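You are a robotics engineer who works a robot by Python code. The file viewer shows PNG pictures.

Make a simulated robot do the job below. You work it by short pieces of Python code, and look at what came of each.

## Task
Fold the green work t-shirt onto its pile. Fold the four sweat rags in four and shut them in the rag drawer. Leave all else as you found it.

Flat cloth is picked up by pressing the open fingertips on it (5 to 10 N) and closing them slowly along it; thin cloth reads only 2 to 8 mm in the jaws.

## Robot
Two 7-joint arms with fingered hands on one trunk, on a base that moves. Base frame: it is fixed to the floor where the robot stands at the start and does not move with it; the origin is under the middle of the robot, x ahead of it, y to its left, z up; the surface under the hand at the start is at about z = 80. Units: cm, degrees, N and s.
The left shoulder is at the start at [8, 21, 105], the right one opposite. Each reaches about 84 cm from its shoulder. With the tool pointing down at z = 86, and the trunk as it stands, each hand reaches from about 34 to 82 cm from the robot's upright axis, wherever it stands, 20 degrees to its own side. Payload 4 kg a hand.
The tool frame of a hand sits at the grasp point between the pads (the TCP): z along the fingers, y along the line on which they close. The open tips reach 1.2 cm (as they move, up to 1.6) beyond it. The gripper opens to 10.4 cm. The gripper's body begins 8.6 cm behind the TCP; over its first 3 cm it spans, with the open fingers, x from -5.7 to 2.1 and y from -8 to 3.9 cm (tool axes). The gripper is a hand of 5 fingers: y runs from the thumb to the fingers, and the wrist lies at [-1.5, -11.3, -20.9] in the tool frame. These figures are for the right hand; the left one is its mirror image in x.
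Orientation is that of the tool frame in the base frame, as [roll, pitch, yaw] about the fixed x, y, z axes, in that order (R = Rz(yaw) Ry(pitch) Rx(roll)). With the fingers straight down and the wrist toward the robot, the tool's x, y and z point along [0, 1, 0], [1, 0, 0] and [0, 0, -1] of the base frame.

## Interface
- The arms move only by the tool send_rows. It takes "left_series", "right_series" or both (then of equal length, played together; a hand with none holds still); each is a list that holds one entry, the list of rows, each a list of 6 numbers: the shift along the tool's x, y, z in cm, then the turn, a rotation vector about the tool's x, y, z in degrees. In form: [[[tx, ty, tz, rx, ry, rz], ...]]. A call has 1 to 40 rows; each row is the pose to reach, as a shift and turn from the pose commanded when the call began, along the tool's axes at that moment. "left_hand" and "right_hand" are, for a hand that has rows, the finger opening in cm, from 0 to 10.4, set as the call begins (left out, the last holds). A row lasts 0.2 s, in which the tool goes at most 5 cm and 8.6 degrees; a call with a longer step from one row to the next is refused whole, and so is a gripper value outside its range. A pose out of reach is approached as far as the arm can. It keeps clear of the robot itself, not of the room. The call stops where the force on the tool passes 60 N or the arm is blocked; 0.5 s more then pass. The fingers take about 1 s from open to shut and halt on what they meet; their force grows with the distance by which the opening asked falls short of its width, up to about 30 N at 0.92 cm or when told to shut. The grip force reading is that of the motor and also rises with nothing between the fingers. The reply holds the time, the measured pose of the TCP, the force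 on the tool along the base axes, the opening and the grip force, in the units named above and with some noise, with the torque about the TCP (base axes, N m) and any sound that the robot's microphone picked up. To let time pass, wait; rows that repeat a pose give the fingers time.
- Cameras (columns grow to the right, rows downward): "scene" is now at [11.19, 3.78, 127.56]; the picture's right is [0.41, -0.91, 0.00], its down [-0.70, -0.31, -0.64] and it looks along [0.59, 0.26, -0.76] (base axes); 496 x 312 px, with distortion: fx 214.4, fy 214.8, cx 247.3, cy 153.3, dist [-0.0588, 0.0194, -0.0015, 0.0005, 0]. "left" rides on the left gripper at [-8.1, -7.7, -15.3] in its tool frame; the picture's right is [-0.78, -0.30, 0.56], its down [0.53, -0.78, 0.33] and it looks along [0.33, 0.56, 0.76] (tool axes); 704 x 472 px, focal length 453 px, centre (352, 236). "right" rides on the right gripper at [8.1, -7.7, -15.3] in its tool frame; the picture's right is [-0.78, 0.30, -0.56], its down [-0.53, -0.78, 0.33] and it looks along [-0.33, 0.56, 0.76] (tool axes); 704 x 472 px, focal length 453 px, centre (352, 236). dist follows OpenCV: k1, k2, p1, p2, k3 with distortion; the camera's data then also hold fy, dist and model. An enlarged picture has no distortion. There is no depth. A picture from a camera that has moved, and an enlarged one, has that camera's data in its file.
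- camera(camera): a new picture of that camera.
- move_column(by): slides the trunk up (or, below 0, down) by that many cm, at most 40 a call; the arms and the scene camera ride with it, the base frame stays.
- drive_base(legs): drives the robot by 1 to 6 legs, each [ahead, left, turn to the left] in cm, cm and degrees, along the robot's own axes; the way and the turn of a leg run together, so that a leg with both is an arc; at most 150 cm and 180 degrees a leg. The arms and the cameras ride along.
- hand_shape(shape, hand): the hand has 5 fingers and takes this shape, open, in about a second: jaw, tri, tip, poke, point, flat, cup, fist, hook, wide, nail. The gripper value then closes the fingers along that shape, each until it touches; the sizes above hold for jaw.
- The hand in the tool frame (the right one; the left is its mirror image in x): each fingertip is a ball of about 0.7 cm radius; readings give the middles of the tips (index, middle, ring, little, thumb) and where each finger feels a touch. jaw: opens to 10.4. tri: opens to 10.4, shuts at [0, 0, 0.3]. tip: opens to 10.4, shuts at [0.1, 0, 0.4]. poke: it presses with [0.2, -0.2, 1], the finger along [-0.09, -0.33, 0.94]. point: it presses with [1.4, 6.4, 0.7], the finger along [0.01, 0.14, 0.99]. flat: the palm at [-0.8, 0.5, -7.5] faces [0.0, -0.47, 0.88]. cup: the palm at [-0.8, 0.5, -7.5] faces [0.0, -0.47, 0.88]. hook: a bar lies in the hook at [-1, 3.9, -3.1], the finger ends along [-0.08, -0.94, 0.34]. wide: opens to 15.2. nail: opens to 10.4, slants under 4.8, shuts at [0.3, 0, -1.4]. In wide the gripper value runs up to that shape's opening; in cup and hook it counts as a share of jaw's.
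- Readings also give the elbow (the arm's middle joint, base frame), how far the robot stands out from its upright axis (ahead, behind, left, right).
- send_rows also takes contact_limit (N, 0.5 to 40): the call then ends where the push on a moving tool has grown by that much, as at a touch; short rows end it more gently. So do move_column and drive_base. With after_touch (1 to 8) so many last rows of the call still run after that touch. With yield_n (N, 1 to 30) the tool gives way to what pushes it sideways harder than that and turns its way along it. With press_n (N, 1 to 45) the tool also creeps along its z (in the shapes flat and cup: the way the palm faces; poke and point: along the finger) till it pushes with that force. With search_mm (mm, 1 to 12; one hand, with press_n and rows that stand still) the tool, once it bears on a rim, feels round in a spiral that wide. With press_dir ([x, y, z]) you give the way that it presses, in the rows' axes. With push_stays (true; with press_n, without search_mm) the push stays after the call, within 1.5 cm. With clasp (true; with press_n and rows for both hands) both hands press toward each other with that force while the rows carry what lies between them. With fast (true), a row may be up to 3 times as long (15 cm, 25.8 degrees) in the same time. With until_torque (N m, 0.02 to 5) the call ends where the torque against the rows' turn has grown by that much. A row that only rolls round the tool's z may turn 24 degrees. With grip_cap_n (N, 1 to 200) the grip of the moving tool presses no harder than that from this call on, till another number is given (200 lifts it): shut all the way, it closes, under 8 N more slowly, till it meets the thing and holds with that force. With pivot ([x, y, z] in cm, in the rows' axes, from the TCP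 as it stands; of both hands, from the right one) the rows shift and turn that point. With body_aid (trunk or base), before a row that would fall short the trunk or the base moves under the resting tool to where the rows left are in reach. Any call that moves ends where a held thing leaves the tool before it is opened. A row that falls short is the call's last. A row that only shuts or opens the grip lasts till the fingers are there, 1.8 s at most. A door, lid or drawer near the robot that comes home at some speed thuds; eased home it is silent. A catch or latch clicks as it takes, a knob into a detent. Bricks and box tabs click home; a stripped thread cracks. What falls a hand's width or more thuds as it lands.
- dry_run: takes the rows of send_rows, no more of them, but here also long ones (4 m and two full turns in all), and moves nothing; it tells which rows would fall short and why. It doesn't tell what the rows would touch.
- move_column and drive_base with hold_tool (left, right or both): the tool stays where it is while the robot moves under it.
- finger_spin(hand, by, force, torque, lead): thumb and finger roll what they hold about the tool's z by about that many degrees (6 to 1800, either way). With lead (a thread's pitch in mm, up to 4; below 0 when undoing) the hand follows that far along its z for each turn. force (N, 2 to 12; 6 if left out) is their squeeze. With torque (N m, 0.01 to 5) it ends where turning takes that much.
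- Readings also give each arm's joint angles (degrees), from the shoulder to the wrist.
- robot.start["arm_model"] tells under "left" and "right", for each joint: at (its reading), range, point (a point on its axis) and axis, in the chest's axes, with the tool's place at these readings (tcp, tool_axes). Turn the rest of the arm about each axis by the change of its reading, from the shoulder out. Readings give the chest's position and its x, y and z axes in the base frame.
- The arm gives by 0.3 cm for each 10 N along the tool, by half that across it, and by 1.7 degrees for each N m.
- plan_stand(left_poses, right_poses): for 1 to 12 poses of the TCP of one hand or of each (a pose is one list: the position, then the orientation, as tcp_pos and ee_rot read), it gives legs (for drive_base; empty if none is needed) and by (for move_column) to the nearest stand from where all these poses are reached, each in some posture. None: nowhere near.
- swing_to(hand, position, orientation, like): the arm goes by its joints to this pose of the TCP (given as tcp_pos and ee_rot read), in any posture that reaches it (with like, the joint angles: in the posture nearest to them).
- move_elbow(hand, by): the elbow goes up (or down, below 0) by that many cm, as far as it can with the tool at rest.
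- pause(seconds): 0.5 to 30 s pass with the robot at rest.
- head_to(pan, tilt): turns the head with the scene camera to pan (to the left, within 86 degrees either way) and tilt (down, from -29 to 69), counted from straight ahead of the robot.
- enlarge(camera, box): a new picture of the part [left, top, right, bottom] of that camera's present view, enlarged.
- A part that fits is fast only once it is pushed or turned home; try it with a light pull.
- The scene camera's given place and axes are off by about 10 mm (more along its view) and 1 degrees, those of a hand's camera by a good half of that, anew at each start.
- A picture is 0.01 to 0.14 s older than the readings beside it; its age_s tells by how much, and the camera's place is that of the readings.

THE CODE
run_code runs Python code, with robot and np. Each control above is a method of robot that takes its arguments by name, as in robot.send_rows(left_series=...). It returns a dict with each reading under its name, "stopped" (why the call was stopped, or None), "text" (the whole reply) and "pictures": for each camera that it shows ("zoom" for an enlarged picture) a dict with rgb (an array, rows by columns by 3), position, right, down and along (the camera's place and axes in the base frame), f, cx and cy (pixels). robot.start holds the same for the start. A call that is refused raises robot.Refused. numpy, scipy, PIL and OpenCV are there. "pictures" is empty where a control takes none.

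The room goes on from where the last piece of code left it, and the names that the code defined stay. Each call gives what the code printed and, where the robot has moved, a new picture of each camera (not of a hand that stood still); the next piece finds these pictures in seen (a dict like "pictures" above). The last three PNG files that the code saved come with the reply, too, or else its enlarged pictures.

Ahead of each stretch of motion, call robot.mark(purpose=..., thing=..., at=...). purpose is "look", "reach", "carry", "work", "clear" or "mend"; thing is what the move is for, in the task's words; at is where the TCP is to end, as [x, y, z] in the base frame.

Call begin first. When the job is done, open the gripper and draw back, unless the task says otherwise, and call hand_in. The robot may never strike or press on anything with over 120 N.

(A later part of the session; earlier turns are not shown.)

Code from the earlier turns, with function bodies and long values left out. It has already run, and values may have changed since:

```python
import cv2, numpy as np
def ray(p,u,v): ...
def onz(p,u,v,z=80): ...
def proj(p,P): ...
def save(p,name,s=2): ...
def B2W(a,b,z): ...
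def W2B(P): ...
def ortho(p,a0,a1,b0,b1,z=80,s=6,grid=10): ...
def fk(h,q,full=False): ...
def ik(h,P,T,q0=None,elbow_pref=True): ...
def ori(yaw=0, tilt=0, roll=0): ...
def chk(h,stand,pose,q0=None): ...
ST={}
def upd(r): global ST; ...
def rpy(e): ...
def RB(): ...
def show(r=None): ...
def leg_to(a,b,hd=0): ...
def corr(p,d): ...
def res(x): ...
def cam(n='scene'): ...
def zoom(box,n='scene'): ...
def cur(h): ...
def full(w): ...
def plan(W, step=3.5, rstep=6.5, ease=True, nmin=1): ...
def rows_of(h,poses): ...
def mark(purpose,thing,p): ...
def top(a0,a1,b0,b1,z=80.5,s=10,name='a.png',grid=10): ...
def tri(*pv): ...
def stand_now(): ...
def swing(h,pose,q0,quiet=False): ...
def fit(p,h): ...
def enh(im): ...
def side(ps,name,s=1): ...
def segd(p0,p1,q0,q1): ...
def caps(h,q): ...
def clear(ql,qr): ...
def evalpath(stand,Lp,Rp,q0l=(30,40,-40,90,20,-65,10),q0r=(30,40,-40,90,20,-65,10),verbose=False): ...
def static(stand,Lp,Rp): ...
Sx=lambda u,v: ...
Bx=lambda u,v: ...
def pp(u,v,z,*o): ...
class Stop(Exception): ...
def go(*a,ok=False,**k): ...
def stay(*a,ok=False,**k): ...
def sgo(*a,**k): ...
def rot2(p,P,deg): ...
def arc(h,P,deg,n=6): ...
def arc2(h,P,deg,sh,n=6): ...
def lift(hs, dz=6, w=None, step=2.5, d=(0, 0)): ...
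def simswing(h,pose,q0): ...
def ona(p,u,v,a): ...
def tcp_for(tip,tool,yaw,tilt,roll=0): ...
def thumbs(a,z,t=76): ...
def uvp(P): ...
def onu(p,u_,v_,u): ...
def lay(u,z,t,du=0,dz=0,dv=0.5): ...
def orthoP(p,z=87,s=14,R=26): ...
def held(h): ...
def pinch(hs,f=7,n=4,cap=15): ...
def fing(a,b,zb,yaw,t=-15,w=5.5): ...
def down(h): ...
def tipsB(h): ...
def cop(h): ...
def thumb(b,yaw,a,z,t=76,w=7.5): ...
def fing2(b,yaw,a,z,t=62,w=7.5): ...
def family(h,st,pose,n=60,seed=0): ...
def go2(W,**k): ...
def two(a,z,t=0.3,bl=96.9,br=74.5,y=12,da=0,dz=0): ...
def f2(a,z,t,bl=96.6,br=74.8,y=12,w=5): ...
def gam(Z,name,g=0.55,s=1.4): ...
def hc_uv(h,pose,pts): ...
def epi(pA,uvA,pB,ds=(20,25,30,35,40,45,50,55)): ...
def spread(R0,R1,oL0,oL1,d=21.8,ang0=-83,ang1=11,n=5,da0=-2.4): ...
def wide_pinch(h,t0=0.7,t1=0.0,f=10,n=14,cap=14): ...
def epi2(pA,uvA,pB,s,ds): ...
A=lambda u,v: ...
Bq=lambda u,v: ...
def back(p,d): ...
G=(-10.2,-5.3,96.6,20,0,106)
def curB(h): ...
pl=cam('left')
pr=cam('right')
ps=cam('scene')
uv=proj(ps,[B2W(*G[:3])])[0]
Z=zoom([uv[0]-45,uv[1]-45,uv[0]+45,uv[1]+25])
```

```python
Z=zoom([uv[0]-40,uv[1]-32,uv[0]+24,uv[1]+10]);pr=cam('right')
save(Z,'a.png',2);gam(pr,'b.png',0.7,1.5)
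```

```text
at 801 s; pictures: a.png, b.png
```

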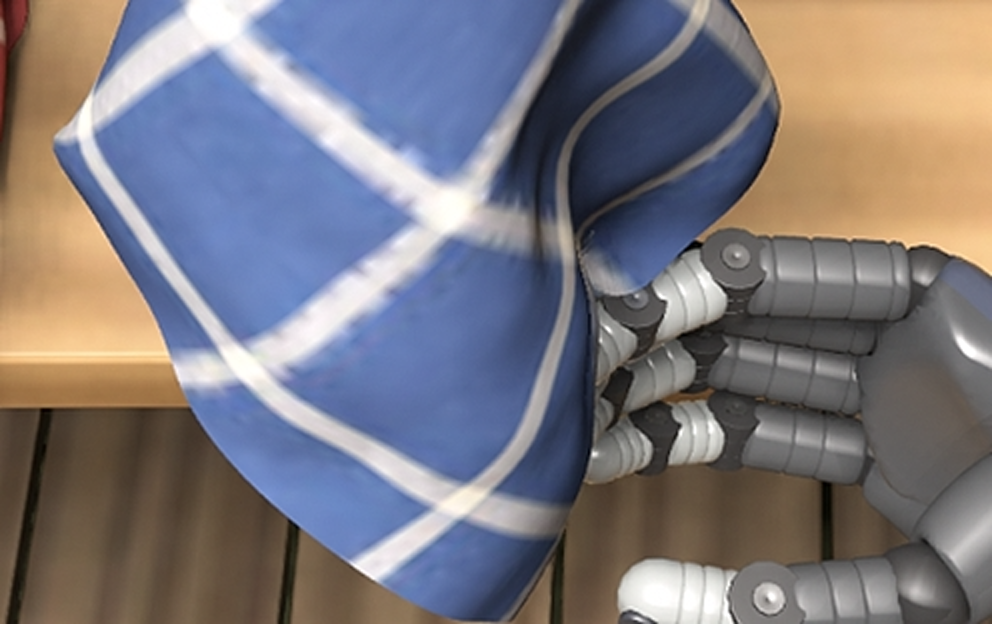

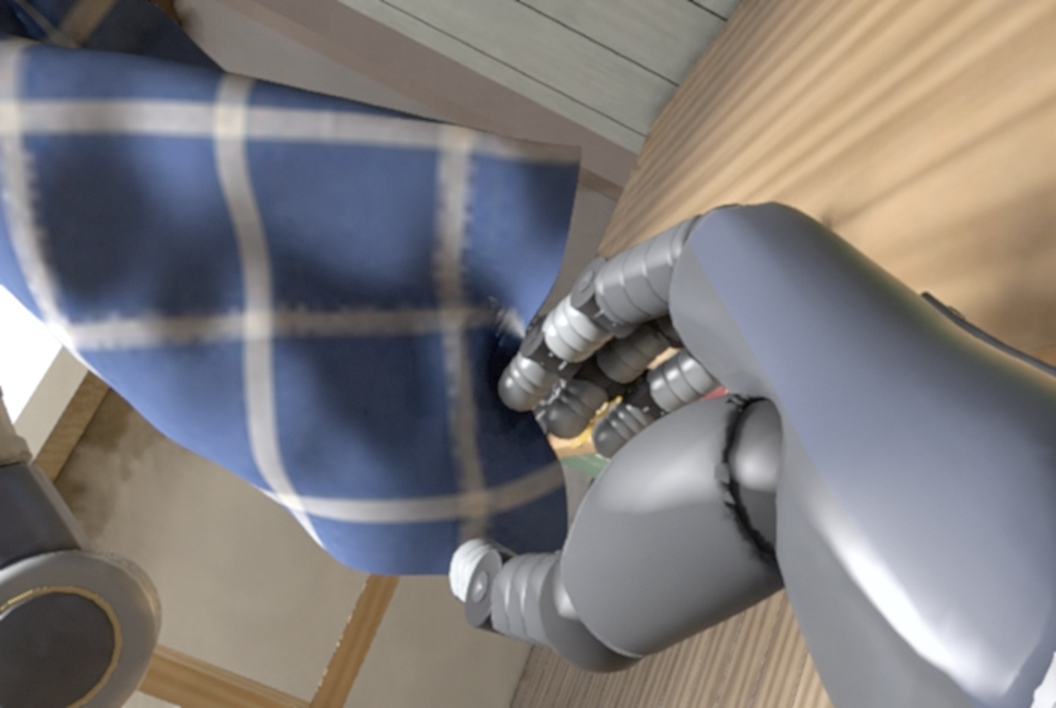

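```python
for n,(r_,s_) in dict(X11=((472,505),(462,503)),X12=((452,322),(568,243)),X13=((455,137),(765,85)),E1=((562,470),(565,520)),X21=((283,502),(452,205)),X22=((258,325),(600,100)),E3=((578,152),(760,150))).items():
    print(n,np.round(tri((pr,np.array(r_)/1.5),(Z,np.array(s_)/2)),1))
epi2(pr,np.array((472,505))/1.5,Z,2,[21,22,23,24,25,26])
epi2(pr,np.array((283,502))/1.5,Z,2,[21,22,23,24,25,26,27,28])
epi2(pr,np.array((258,325))/1.5,Z,2,[21,22,23,24,25,26])
epi2(pr,np.array((452,322))/1.5,Z,2,[21,22,23,24,25,26])
```

```text
X11 [-11.2  -2.   97.4   0.2]
X12 [ -6.7  -4.2 100.3   0.2]
X13 [ -3.6  -8.4 102.    0.1]
E1 [-9.9 -4.  95.3  0.4]
X21 [-11.1  -2.4 104.    2.8]
X22 [ -8.1  -4.9 105.7   1.4]
E3 [-2.9 -8.4 98.9  0.4]
   21 [-11.4  -3.   97.4] [513. 521.]
   22 [-11.4  -2.1  97.3] [466. 524.]
   23 [-11.4  -1.1  97.2] [419. 526.]
   24 [-11.4  -0.1  97. ] [372. 529.]
   25 [-11.4   0.9  96.9] [325. 531.]
   26 [-11.4   1.9  96.8] [278. 533.]
   21 [-13.4  -3.1 102.5] [489. 498.]
   22 [-13.5  -2.1 102.6] [436. 500.]
   23 [-13.6  -1.1 102.7] [383. 501.]
   24 [-13.6  -0.1 102.8] [330. 503.]
   25 [-13.7   0.9 102.9] [276. 505.]
   26 [-13.8   1.9 103. ] [223. 506.]
   27 [-13.9   2.9 103.1] [169. 508.]
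   28 [-14.    3.9 103.2] [114. 509.]
   21 [ -9.1  -3.7 105.2] [520. 231.]
   22 [ -9.   -2.7 105.5] [470. 219.]
   23 [ -8.9  -1.7 105.7] [419. 207.]
   24 [ -8.8  -0.8 106. ] [368. 195.]
   25 [ -8.7   0.2 106.2] [316. 183.]
   26 [ -8.5   1.1 106.4] [265. 171.]
   21 [ -6.6  -3.5 100.2] [536. 251.]
   22 [ -6.4  -2.5 100.2] [490. 241.]
   23 [ -6.2  -1.6 100.3] [445. 231.]
   24 [ -5.9  -0.6 100.3] [400. 221.]
   25 [ -5.7   0.4 100.3] [354. 212.]
   26 [ -5.4   1.4 100.3] [310. 202.]
at 801 s; pictures: none, as the robot has not moved
```

```python
L0=curB('left')
for yw in(-120,-135,-150):
    d=go(left=[(L0[0],L0[1],L0[2],yw,L0[4],L0[5])],dry=True);print(yw,d['text'][:200])
print({k:ST[k] for k in ST if 'joint' in k or 'elbow' in k})
print([ (j['range']) for j in robot.start['arm_model']['left']['joints']] if 'joints' in robot.start['arm_model']['left'] else robot.start['arm_model']['left'])
```

```text
dry 6 rows: every row is in reach
left fingertips at the last pose, as now bent (base frame): [[29.1, 7.0, 121.6], [30.8, 6.8, 122.3], [32.3, 7.0, 122.9], [33.4, 7.2, 124.6], [30.1, 7.8, 121.4]]
-120 every row is in reach
left fingertips at the last pose, as now bent (base frame): [[29.1, 7.0, 121.6], [30.8, 6.8, 122.3], [32.3, 7.0, 122.9], [33.4, 7.2, 124.6], [30.1, 7.8, 121.4]]
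dry 8 rows: every row is in reach
left fingertips at the last pose, as now bent (base frame): [[29.0, 7.2, 121.6], [30.5, 6.6, 122.3], [32.1, 6.4, 122.9], [33.2, 6.3, 124.6], [30.1, 7.8, 121.4]]
-135 every row is in reach
left fingertips at the last pose, as now bent (base frame): [[29.0, 7.2, 121.6], [30.5, 6.6, 122.3], [32.1, 6.4, 122.9], [33.2, 6.3, 124.6], [30.1, 7.8, 121.4]]
dry 10 rows: every row is in reach
left fingertips at the last pose, as now bent (base frame): [[28.9, 7.4, 121.6], [30.3, 6.4, 122.3], [31.7, 5.8, 122.9], [32.8, 5.5, 124.6], [30.2, 7.7, 121.4]]
-150 every row is in reach
left fingertips at the last pose, as now bent (base frame): [[28.9, 7.4, 121.6], [30.3, 6.4, 122.3], [31.7, 5.8, 122.9], [32.8, 5.5, 124.6], [30.2, 7.7, 121.4]]
{'left_joint angles': [19.7, 45.2, -16.2, 92.8, -92.3, 104.2, 112.0], 'left_elbow': [3.96, 22.06, 112.09], 'right_joint angles': [17.2, 14.9, -34.5, 42.3, 127.6, -75.2, -32.1], 'right_elbow': [8.8, -31.82, 105.32], "left joints allow a turn about the tool's z of": [290.0, -60.0], "right joints allow a turn about the tool's z of": [130.0, -30.0]}
{'at': [75.44, 74.82, -30.22, 107.01, 74.52, -115.3, 11.76], 'range': [[-107.0, 107.0], [-66.0, 124.0], [-147.0, 147.0], [2.0, 147.0], [-164.0, 164.0], [-115.0, 115.0], [-172.0, 172.0]], 'point': [[7.79, 20.78, 7.07], [7.8, 20.79, 0.07], [9.99, 29.21, -2.27], [14.01, 48.65, -9.39], [17.53, 45.02, -0.99], [26.66, 41.22, 16.85], [30.88, 41.23, 11.27]], 'axis': [[-0.0019, -0.002, 1.0], [0.9679, -0.2514, 0.0013], [-0.2431, -0.9346, 0.2596], [0.8042, -0.3438, -0.4849], [-0.4476, 0.1865, -0.8746], [-0.1624, -0.9787, -0.1256], [-0.6037, -0.0021, 0.7972]], 'slides': [False, False, False, False, False, False, False], 'tcp': [38.05, 39.77, -4.05], 'tool_axes': [[-0.0001, 1.0, 0.0026], [1.0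, 0.0001, 0.0023], [0.0023, 0.0026, -1.0]]}
at 801 s; pictures: scene
```

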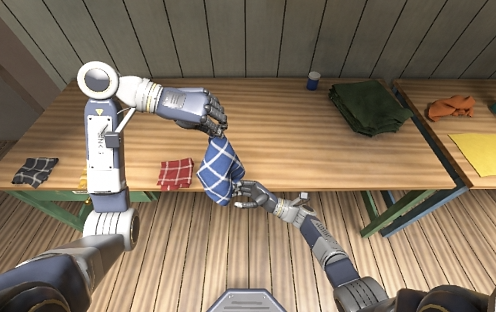

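```python
L1=(L0[0],L0[1],L0[2],-145,L0[4],L0[5])
R1=(-9.8,-6.5,93.0,20,0,106)
mark('mend','blue sweat rag',R1)
sgo(left=[(L0[0],L0[1],L0[2],-106,L0[4],L0[5]),L1],right=[(-9.8,-6.5,93.6,20,0,106),R1],step=1.5,rstep=5,quiet=True)
stay(['left'],3,quiet=True)
Z=zoom([uv[0]-45,uv[1]-35,uv[0]+25,uv[1]+15]);pr=cam('right')
save(Z,'a.png',2);gam(pr,'b.png',0.7,1.5)
print(curB('left'),curB('right'),held('left'))
```

```text
[  -6.73   -2.77  122.   -145.25   27.9    19.9 ] [ -9.71  -6.63  92.78  19.85  -0.1  105.9 ] 1.06
at 805 s; pictures: scene, right, left, a.png, b.png
```

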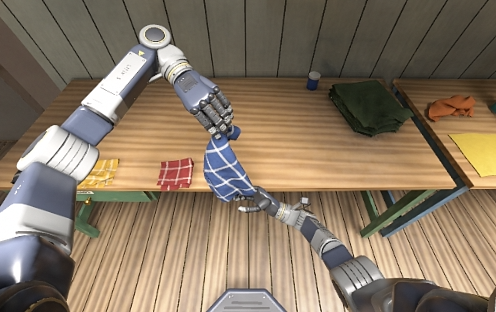

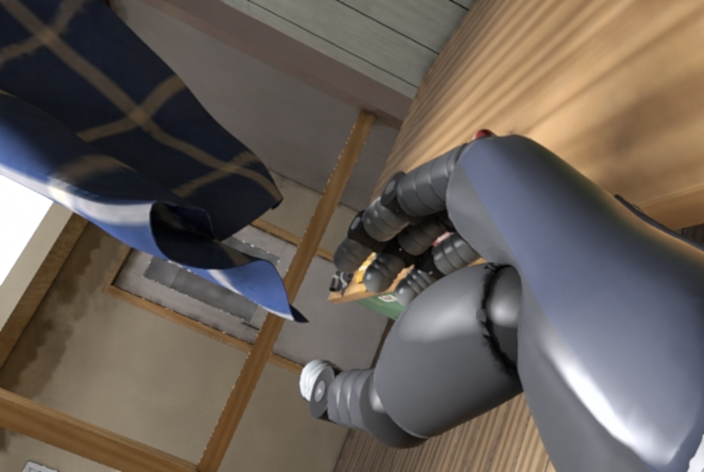

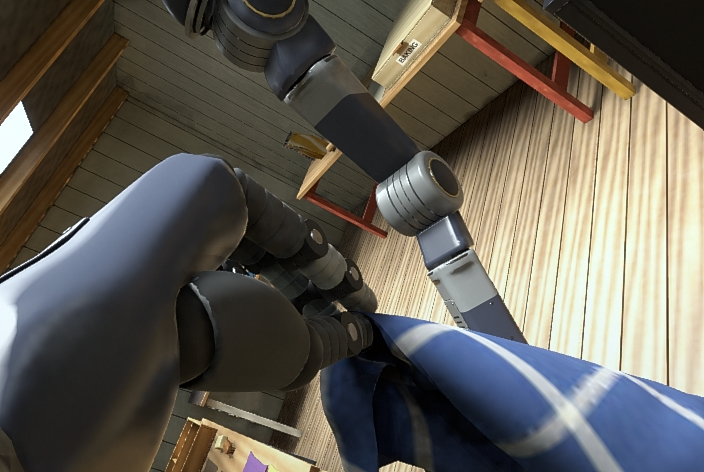

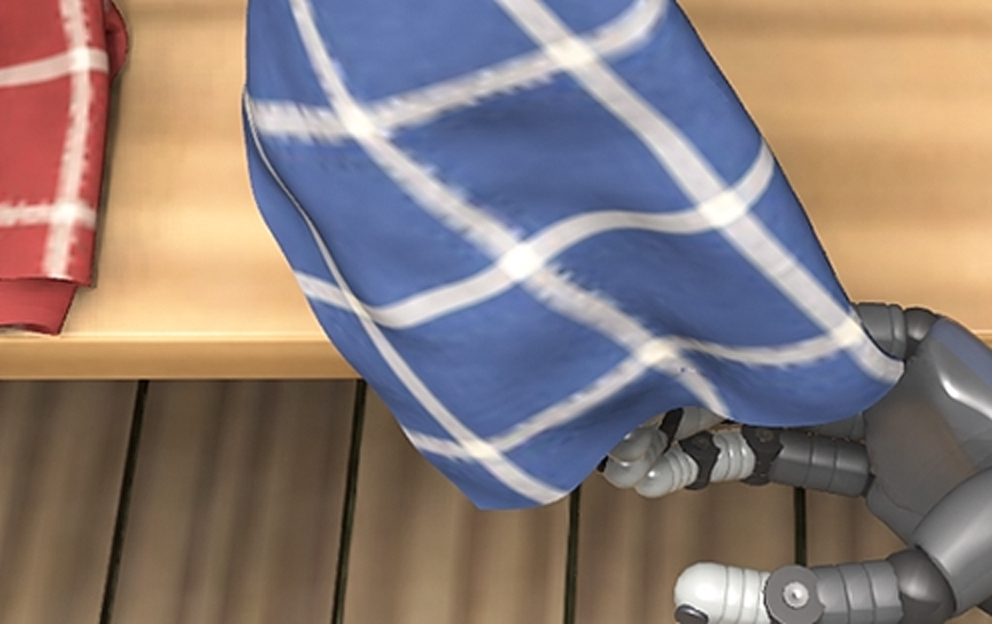

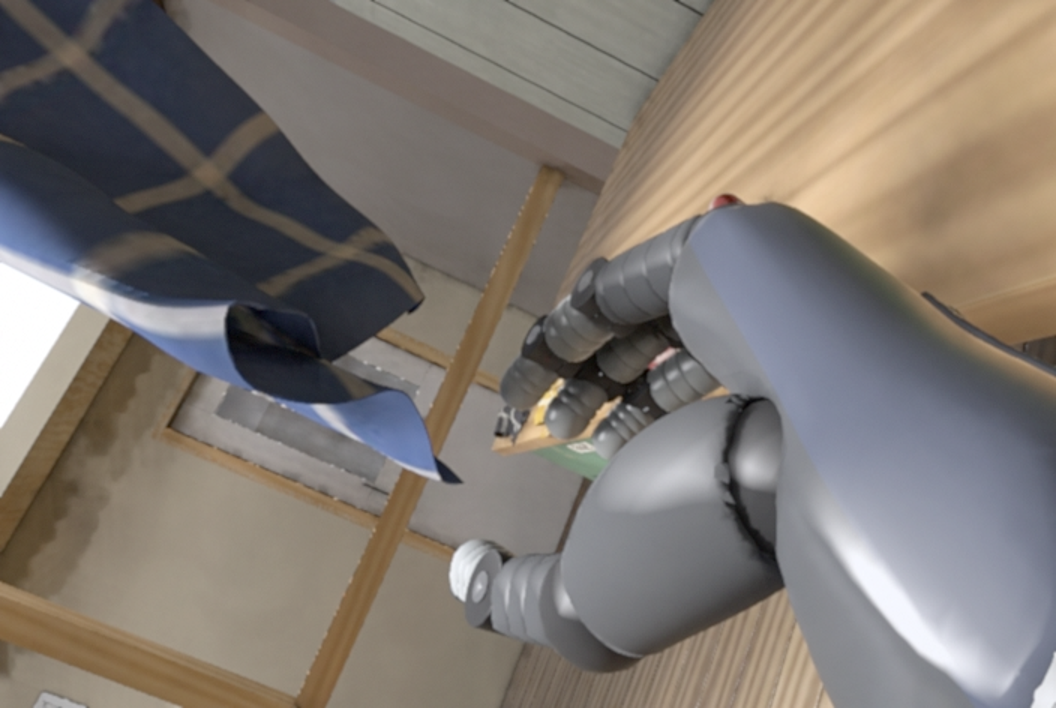

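```python
for n,(r_,s_) in dict(C=((461,482),(478,508)),E1=((438,478),(560,500)),E2=((385,392),(727,416)),E3=((228,345),(900,378))).items():
    print(n,np.round(tri((pr,np.array(r_)/1.5),(Z,np.array(s_)/2)),1))
print(tipsB('right'))
epi2(Z,np.array((483,450))/2,pr,1.5,[48,49,50,51,52,53,54,55])
```

```text
C [-10.4  -1.2  93.5   0. ]
E1 [-10.7  -3.4  94.4   0. ]
E2 [-9.5 -7.8 96.8  0.1]
E3 [-10.1 -12.   99.5   0.1]
[[ -7.2  -5.4  93.4]
 [ -7.3  -5.   91.8]
 [ -7.4  -5.   90.1]
 [ -6.9  -5.6  88.4]
 [-12.4  -7.4  92.9]]
   48 [-19.3  -3.9 114.7] [-494.  484.]
   49 [-18.9  -3.8 113.8] [-435.  482.]
   50 [-18.5  -3.7 112.9] [-379.  479.]
   51 [-18.   -3.5 112.1] [-325.  476.]
   52 [-17.6  -3.4 111.2] [-272.  474.]
   53 [-17.1  -3.3 110.3] [-221.  472.]
   54 [-16.7  -3.2 109.4] [-173.  469.]
   55 [-16.2  -3.1 108.5] [-125.  467.]
at 805 s; pictures: none, as the robot has not moved
```

```python
print(ona(Z,483/2,450/2,-10.5) if True else '')
G=(-10.3,-2.1,96.2,18,0,106)
mark('reach','blue sweat rag',G)
sgo(right=[(-10.2,-3.4,94.2,19,0,106),G],step=1.5,quiet=True)
Z=zoom([uv[0]-45,uv[1]-35,uv[0]+25,uv[1]+15]);pr=cam('right')
side([pr,Z],'a.png',1)
print(curB('right'))
```

```text
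[-10.5   -1.67  96.9 ]
x offsets [   0  704 1200]
[-10.28  -1.93  96.2   18.15  -0.1  106.4 ]
at 807 s; pictures: scene, right, a.png
```

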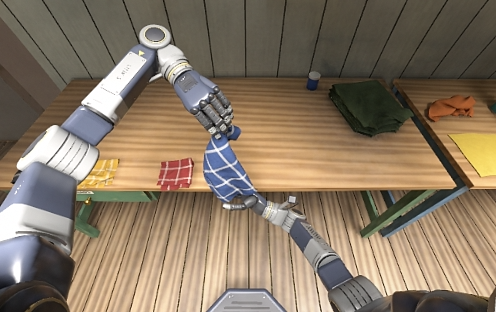

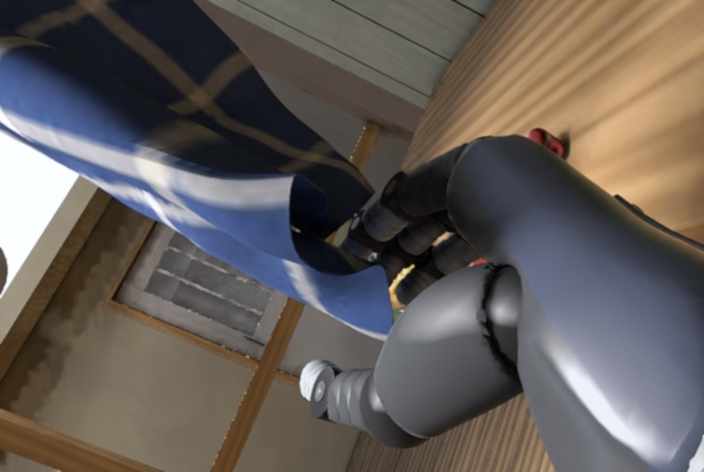

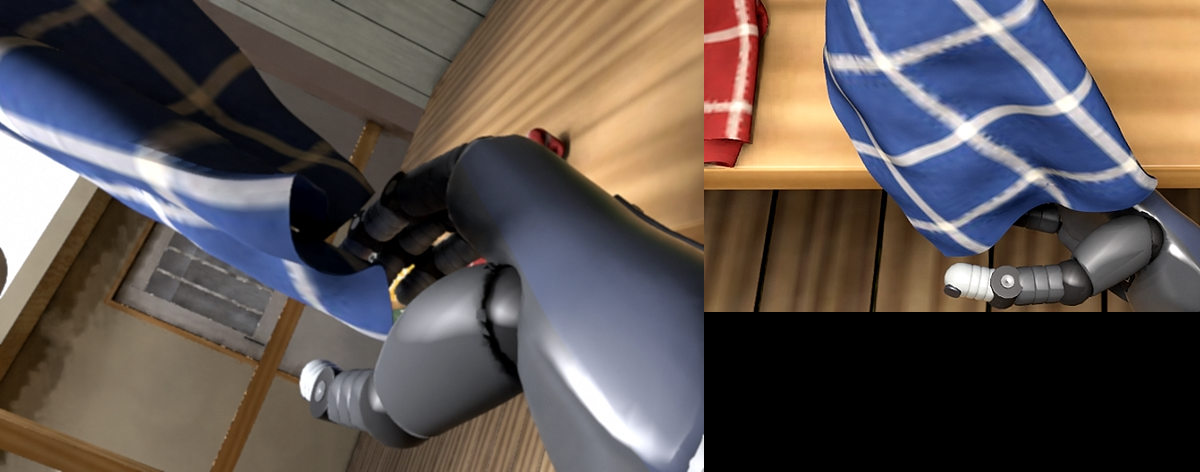

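```python
stay(['right'],5,w=0,grip_cap_n=7.5,quiet=True);stay(['right'],2,w=0,grip_cap_n=11,quiet=True)
print(held('right'),ST['right_grasp_force'])
Z=zoom([uv[0]-45,uv[1]-35,uv[0]+25,uv[1]+15]);pr=cam('right')
side([pr,Z],'a.png',1)
```

```text
0.99 10.8
x offsets [   0  704 1200]
at 810 s; pictures: scene, right, a.png
```

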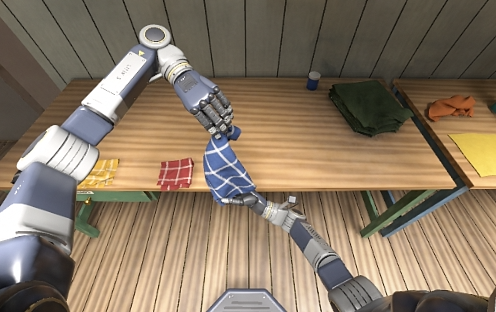

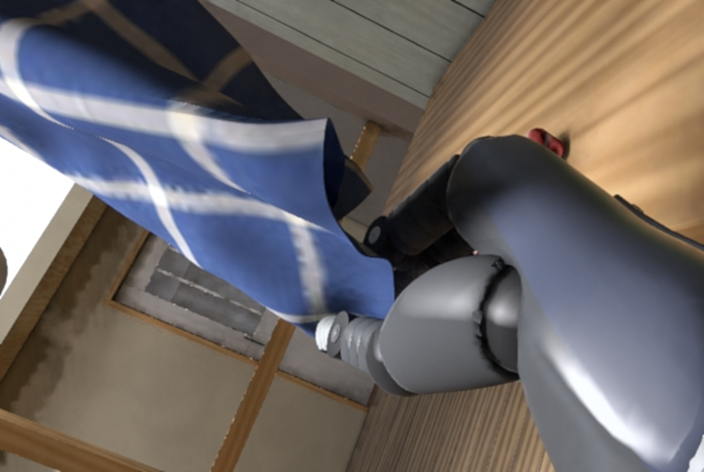

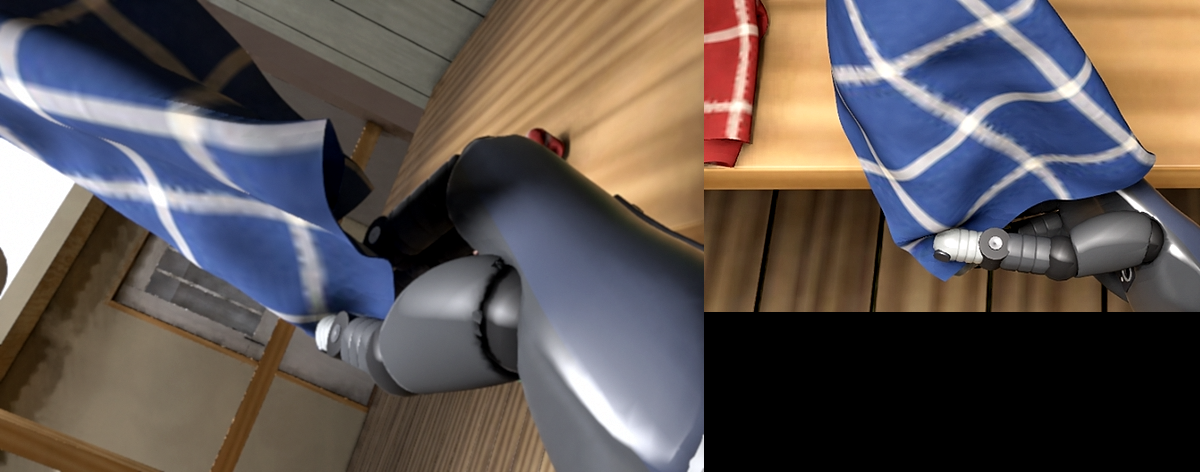

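```python
R0=curB('right');L0=curB('left')
R1=np.array((-9,-17,121,12,30,-5.));oL1=np.array((-70,42,0.))
Ls,Rs=[],[]
n=6
for k in range(1,n+1):
    f=k/n;Rp=R0+(R1-R0)*f;an=np.radians(91.5+(-35-91.5)*f);d=25.5-2.5*min(1,2*f)
    o=L0[3:]+(oL1-L0[3:])*f
    Ls.append((Rp[0]+3.5*(1-f),Rp[1]+d*np.cos(an),Rp[2]+d*np.sin(an),*o));Rs.append(tuple(Rp))
print(np.round(Ls,1));print(np.round(Rs,1))
print(stand_now())
print(evalpath(stand_now(),Ls,Rs,ST['left_joint angles'],ST['right_joint angles'],verbose=False))
d=go(left=Ls,right=Rs,dry=True)
```

```text
[[  -7.2    3.8  123.6 -132.7   30.3   16.6]
 [  -7.5    8.6  122.5 -120.2   32.6   13.3]
 [  -7.9   10.8  119.5 -107.6   35.     9.9]
 [  -8.3   10.8  115.6  -95.1   37.3    6.6]
 [  -8.6    7.8  111.3  -82.5   39.7    3.3]
 [  -9.     1.8  107.8  -70.    42.     0. ]]
[[-10.1  -4.5 100.3  17.1   4.9  87.8]
 [ -9.9  -7.  104.5  16.1   9.9  69.3]
 [ -9.6  -9.5 108.6  15.1  14.9  50.7]
 [ -9.4 -12.  112.7  14.   20.   32.1]
 [ -9.2 -14.5 116.9  13.   25.   13.6]
 [ -9.  -17.  121.   12.   30.   -5. ]]
(np.float64(-52.51801312721728), np.float64(-8.773830543928906), np.float64(-0.34999999999999787), np.float64(134.69))
[ 0.   1.2 17.   4.7]
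dry 20 rows: every row is in reach
left fingertips at the last pose, as now bent (base frame): [[26.0, 10.1, 107.8], [27.3, 11.4, 107.8], [28.2, 12.8, 107.8], [29.0, 14.4, 108.9], [26.0, 11.3, 107.2]]
right fingertips at the last pose, as now bent (base frame): [[32.3, -5.7, 120.8], [33.2, -7.4, 120.8], [33.7, -9.0, 121.3], [34.0, -10.4, 122.5], [31.9, -6.9, 120.3]]
at 814 s; pictures: scene
```

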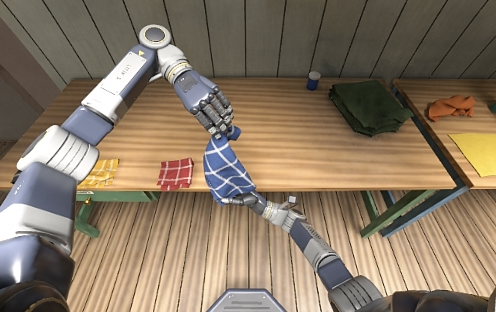

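```python
mark('carry','blue sweat rag',Rs[-1])
sgo(left=Ls,right=Rs,step=3,quiet=True)
print(curB('left'),curB('right'),held('left'),held('right'))
Z=zoom([170,90,310,200]);save(Z,'a.png',2)
```

```text
[ -8.97   1.99 107.65 -69.75  42.1   -0.1 ] [ -9.15 -17.02 121.25  11.95  29.9   -5.2 ] 1.12 0.89
at 819 s; pictures: scene, right, left, a.png
```

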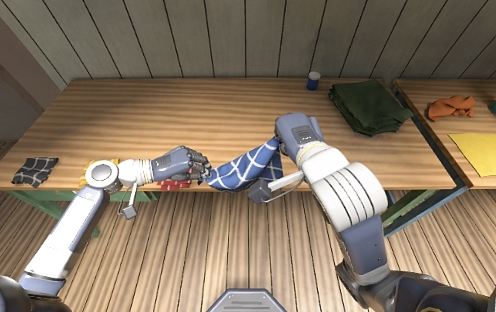

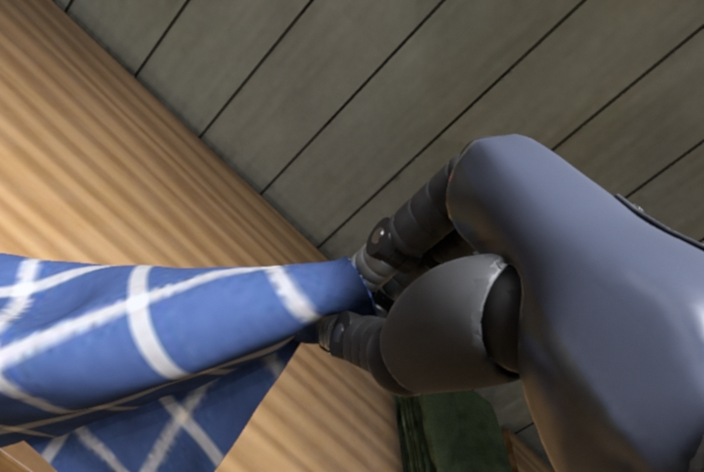

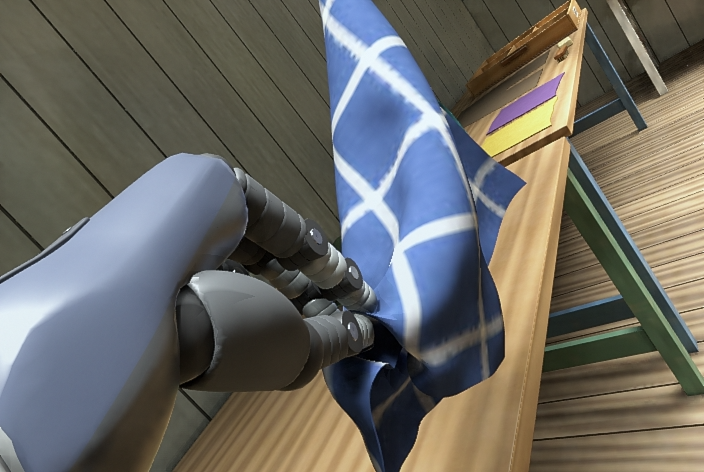

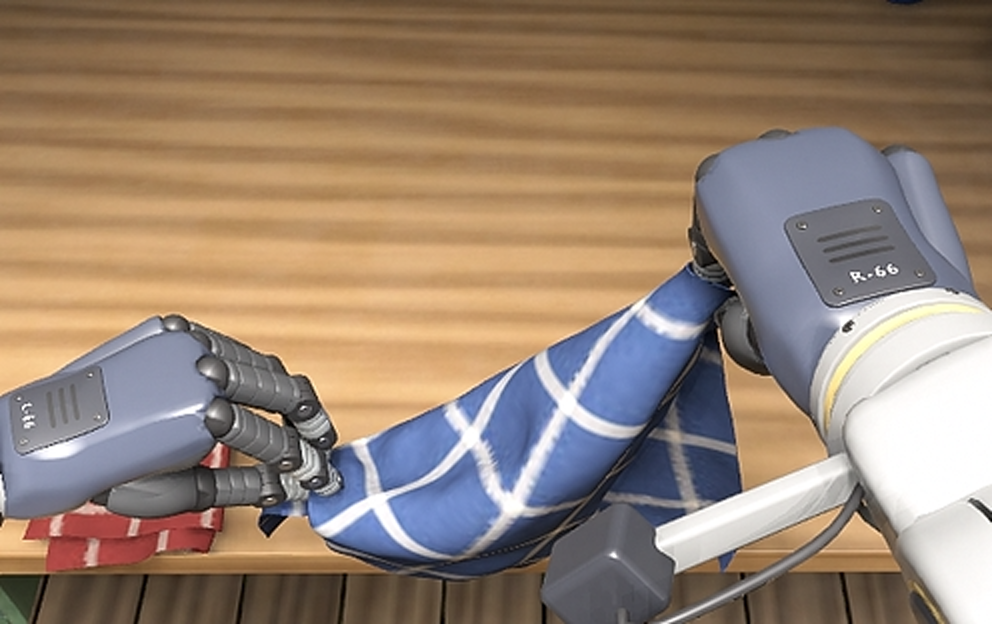

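```python
Lk=(-13,6,103,-55,48,0)
mark('clear','blue sweat rag',Lk)
sgo(left=[(-9,-4,103.5,-68,42,0)],step=2.5,quiet=True)
stay(['left'],2,w=4,quiet=True,ok=True)
sgo(left=[(-11,2,104.5,-62,45,0),Lk],lh=4,step=3,quiet=True,ok=True)
print(curB('left'),held('right'))
Z=zoom([200,100,320,220]);pl=cam('left');side([pl,Z],'a.png',1.3)
```

```text
[-13.1    5.97 102.94 -55.05  48.2    0.  ] 0.89
x offsets [   0  704 1200]
at 824 s; pictures: scene, left, a.png
```

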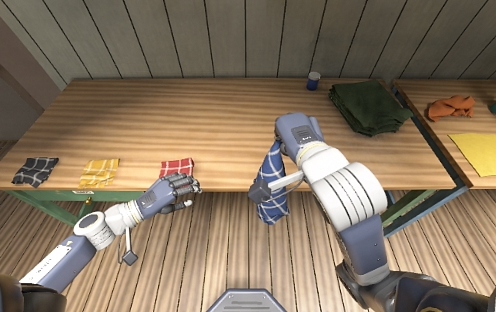

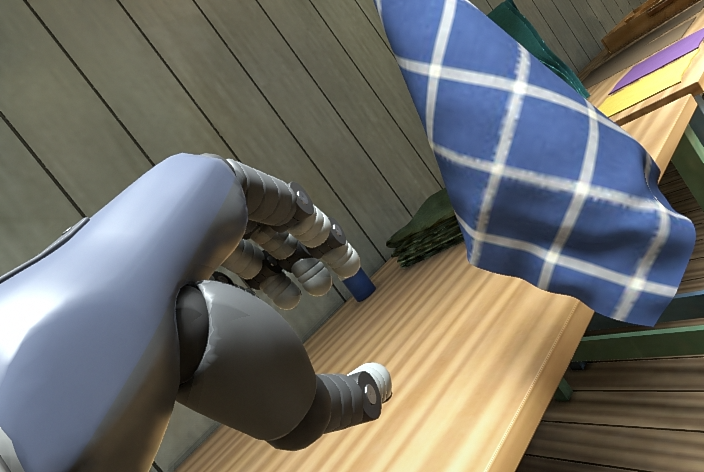

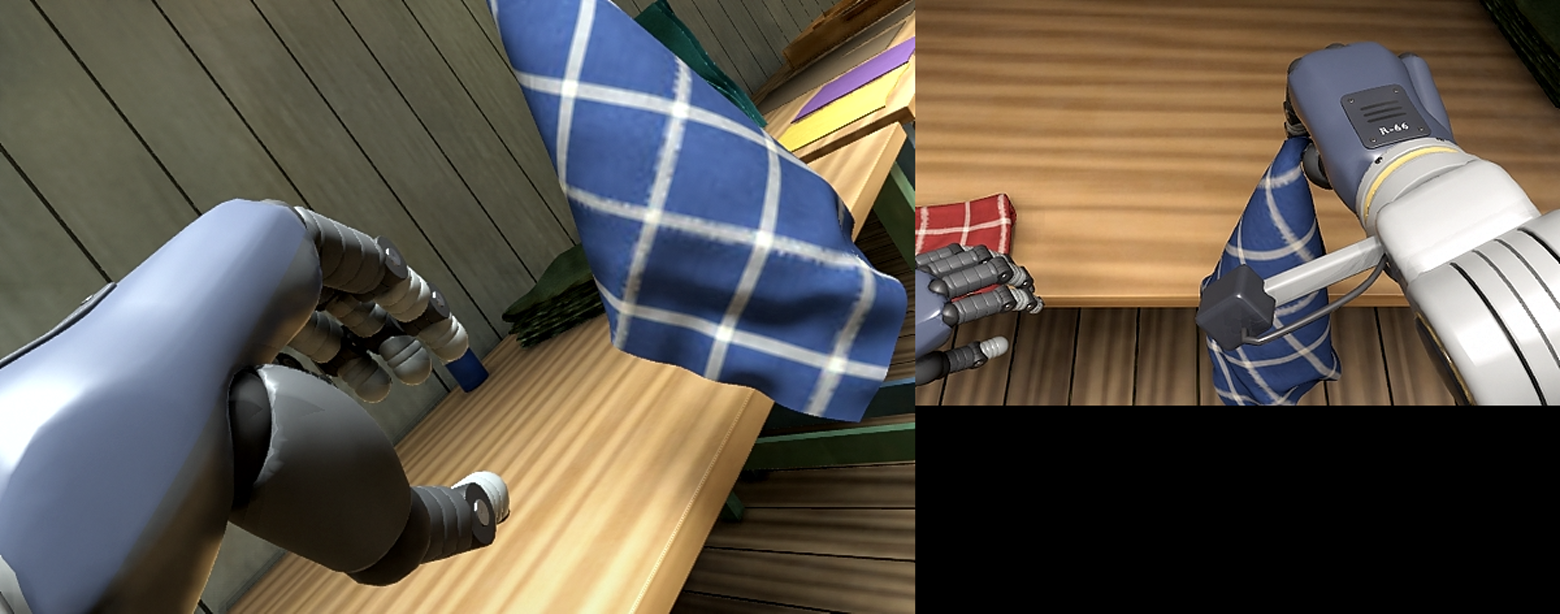

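```python
R2=(-10,-16,122,85,30,-5)
mark('work','blue sweat rag',R2)
sgo(right=[R2],rstep=6,quiet=True)
stay(['right'],3,quiet=True)
print(curB('right'),held('right'))
Z=zoom([220,120,320,235]);pl=cam('left');side([pl,Z],'a.png',1.3)
```

```text
[ -9.99 -16.03 121.97  85.05  30.    -5.3 ] 0.85
x offsets [   0  704 1200]
at 829 s; pictures: scene, right, a.png
```

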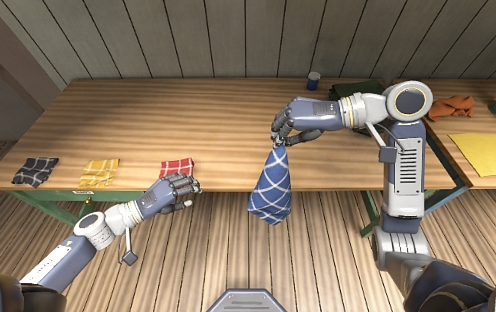

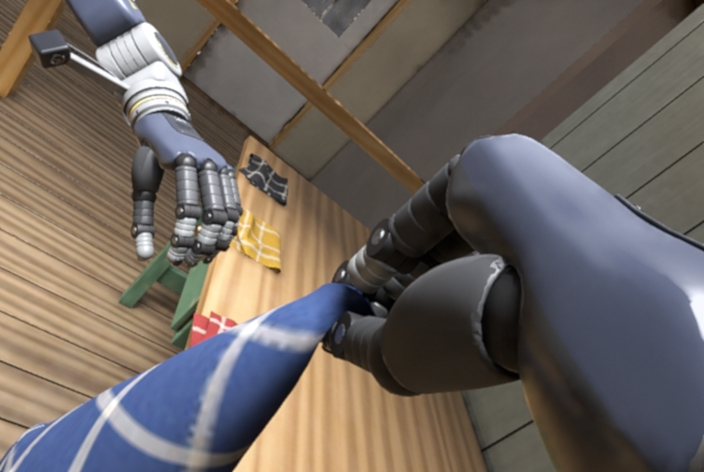

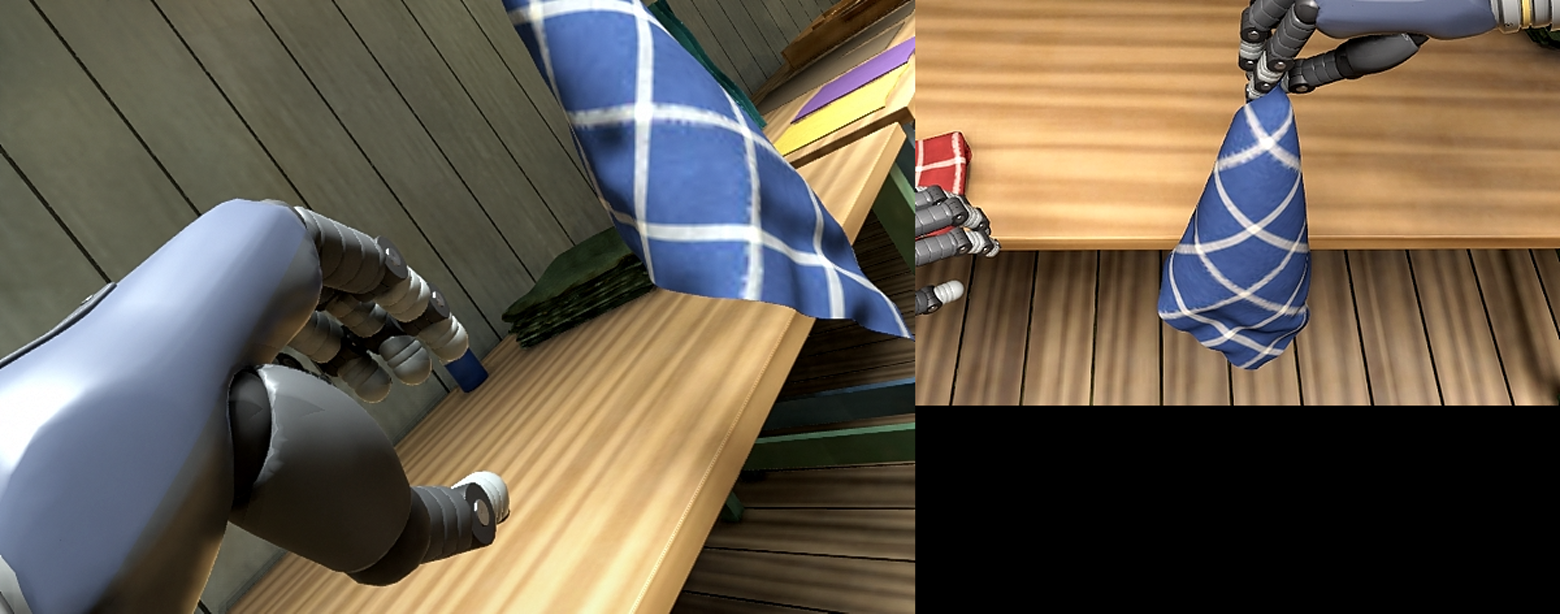

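```python
c=curB('right')
for P in[(-10,-16,122),(-5,-14,122)]:
  for yw in(70,85,100,115):
    for rl in(-45,-65,-85):
        path=[tuple(c+(np.array((*P,yw,30,rl))-c)*f) for f in np.linspace(0.1,1,10)]
        print(P,yw,rl,evalpath(stand_now(),None,path,q0r=ST['right_joint angles']))
print(ST['right_joint angles'])
```

```text
(-10, -16, 122) 70 -45 [ 0.  15.8 99.   6.2]
(-10, -16, 122) 70 -65 [ 0.  11.7 99.   6.2]
(-10, -16, 122) 70 -85 [ 0.  12.2 99.   1.7]
(-10, -16, 122) 85 -45 [ 0.  20.4 99.   6.2]
(-10, -16, 122) 85 -65 [ 0.  20.8 99.   6.2]
(-10, -16, 122) 85 -85 [ 0.  21.  99.   6.2]
(-10, -16, 122) 100 -45 [ 0.  19.8 99.   6.2]
(-10, -16, 122) 100 -65 [ 0.  20.1 99.   6.2]
(-10, -16, 122) 100 -85 [ 0.  20.5 99.   6.2]
(-10, -16, 122) 115 -45 [ 0.  11.6 99.   6.2]
(-10, -16, 122) 115 -65 [ 0.  14.4 99.   6.2]
(-10, -16, 122) 115 -85 [ 0.  16.  99.   6.2]
(-5, -14, 122) 70 -45 [ 0.  21.6 99.   6.2]
(-5, -14, 122) 70 -65 [ 0.  21.4 99.   6.2]
(-5, -14, 122) 70 -85 [ 0.  20.6 99.   6.2]
(-5, -14, 122) 85 -45 [ 0.  20.9 99.   6.2]
(-5, -14, 122) 85 -65 [ 0.  21.3 99.   6.2]
(-5, -14, 122) 85 -85 [ 0.  21.7 99.   6.2]
(-5, -14, 122) 100 -45 [ 0.  20.3 99.   6.2]
(-5, -14, 122) 100 -65 [ 0.  20.7 99.   6.2]
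(-5, -14, 122) 100 -85 [ 0.  21.1 99.   6.2]
(-5, -14, 122) 115 -45 [ 0.  15.3 99.   6.2]
(-5, -14, 122) 115 -65 [ 0.  18.9 99.   6.2]
(-5, -14, 122) 115 -85 [ 0.  20.4 99.   6.2]
[32.8, 41.5, -28.3, 103.6, 90.0, -95.8, -45.7]
at 829 s; pictures: none, as the robot has not moved
```

```python
R3=(-7,-16,122,100,30,-72)
mark('work','blue sweat rag',R3)
sgo(right=[R3],rstep=8,quiet=True)
stay(['right'],3,quiet=True)
print(curB('right'),held('right'))
Z=zoom([220,110,320,225]);pl=cam('left');side([pl,Z],'a.png',1.3)
```

```text
[ -7.03 -16.12 121.91  99.45  30.5  -71.8 ] 0.84
x offsets [   0  704 1200]
at 833 s; pictures: scene, right, a.png
```

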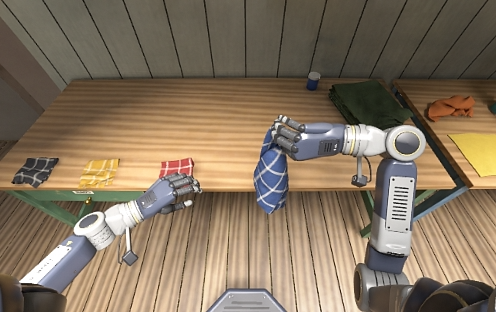

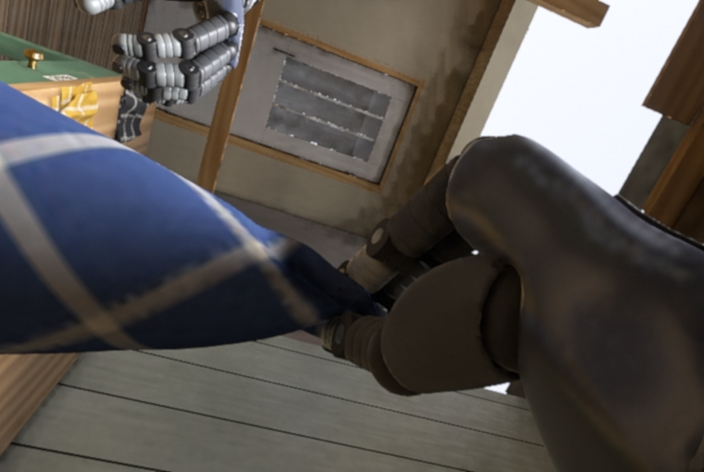

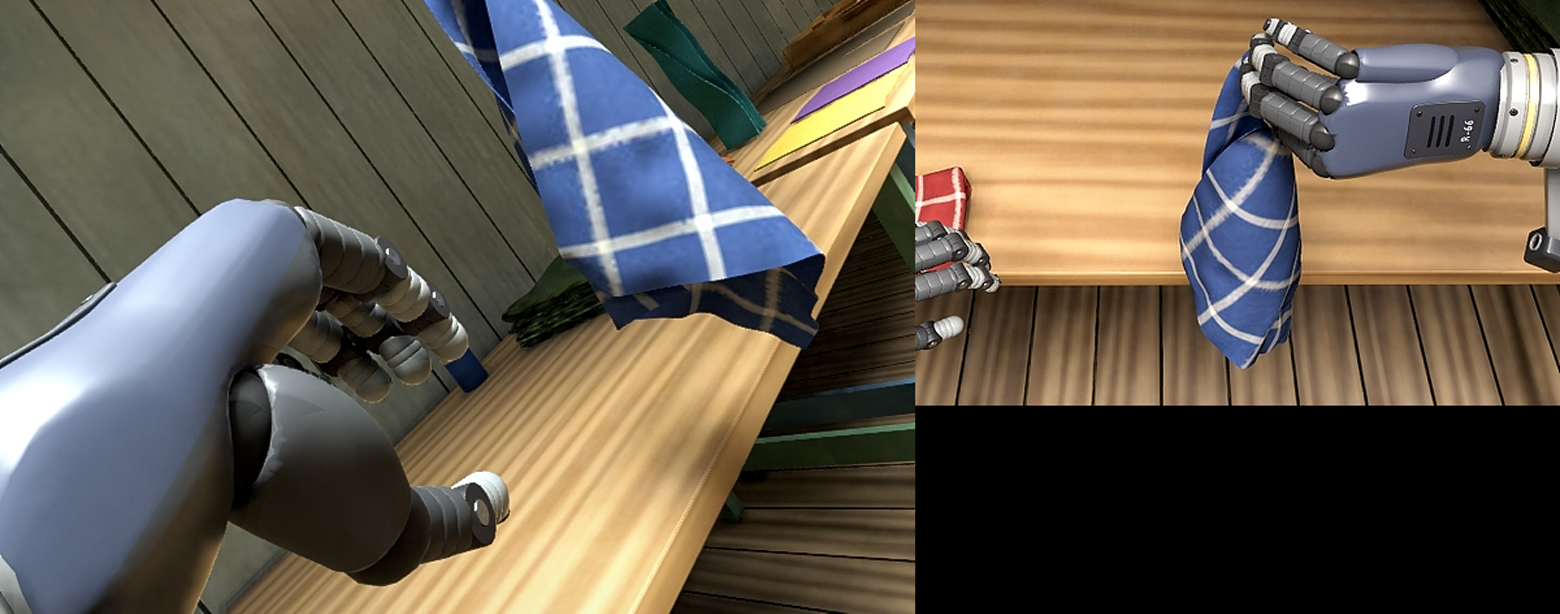

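```python
Z=zoom([235,135,305,220]);pl=cam('left');save(Z,'a.png',2);save(pl,'b.png',1.5)
for n,u in dict(D=(592,297),X11=(600,248),X21=(578,143),X12=(700,220),X22=(672,122),F=(823,256)).items():
    print(n);epi2(pl,np.array(u)/1.3,Z,2,[30,32,34,36,38,40])
```

```text
D
   30 [ -9.4  -6.4 100.9] [258. 384.]
   32 [ -8.1  -7.8 100.5] [293. 360.]
   34 [ -6.7  -9.2 100.1] [327. 337.]
   36 [ -5.4 -10.6  99.7] [360. 315.]
   38 [ -4.1 -12.   99.2] [391. 294.]
   40 [ -2.7 -13.4  98.8] [422. 273.]
X11
   30 [-10.5  -7.7 102.7] [290. 385.]
   32 [ -9.2  -9.2 102.4] [328. 360.]
   34 [ -7.9 -10.7 102.1] [365. 337.]
   36 [ -6.6 -12.2 101.7] [400. 314.]
   38 [ -5.4 -13.8 101.4] [435. 292.]
   40 [ -4.1 -15.3 101.1] [468. 270.]
X21
   30 [-11.8  -9.2 107.5] [328. 353.]
   32 [-10.6 -10.8 107.5] [371. 324.]
   34 [ -9.4 -12.4 107.5] [413. 297.]
   36 [ -8.2 -14.1 107.5] [454. 270.]
   38 [ -7.  -15.7 107.5] [494. 244.]
   40 [ -5.8 -17.3 107.5] [533. 218.]
X12
   30 [-14.2 -10.1 101.2] [351. 489.]
   32 [-13.2 -11.8 100.8] [393. 469.]
   34 [-12.2 -13.4 100.4] [434. 450.]
   36 [-11.2 -15.1 100. ] [473. 432.]
   38 [-10.1 -16.8  99.6] [511. 414.]
   40 [ -9.1 -18.5  99.2] [548. 396.]
X22
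   30 [-15.1 -11.3 105.7] [386. 457.]
   32 [-14.1 -13.  105.6] [432. 434.]
   34 [-13.2 -14.8 105.4] [478. 412.]
   36 [-12.2 -16.5 105.3] [522. 390.]
   38 [-11.2 -18.3 105.2] [566. 369.]
   40 [-10.3 -20.  105.1] [608. 348.]
F
   30 [-17.7 -10.7  97.3] [367. 613.]
   32 [-16.9 -12.4  96.6] [408. 600.]
   34 [-16.1 -14.1  95.9] [449. 587.]
   36 [-15.3 -15.8  95.3] [488. 574.]
   38 [-14.5 -17.5  94.6] [526. 562.]
   40 [-13.7 -19.2  93.9] [563. 551.]
at 835 s; pictures: a.png, b.png
```

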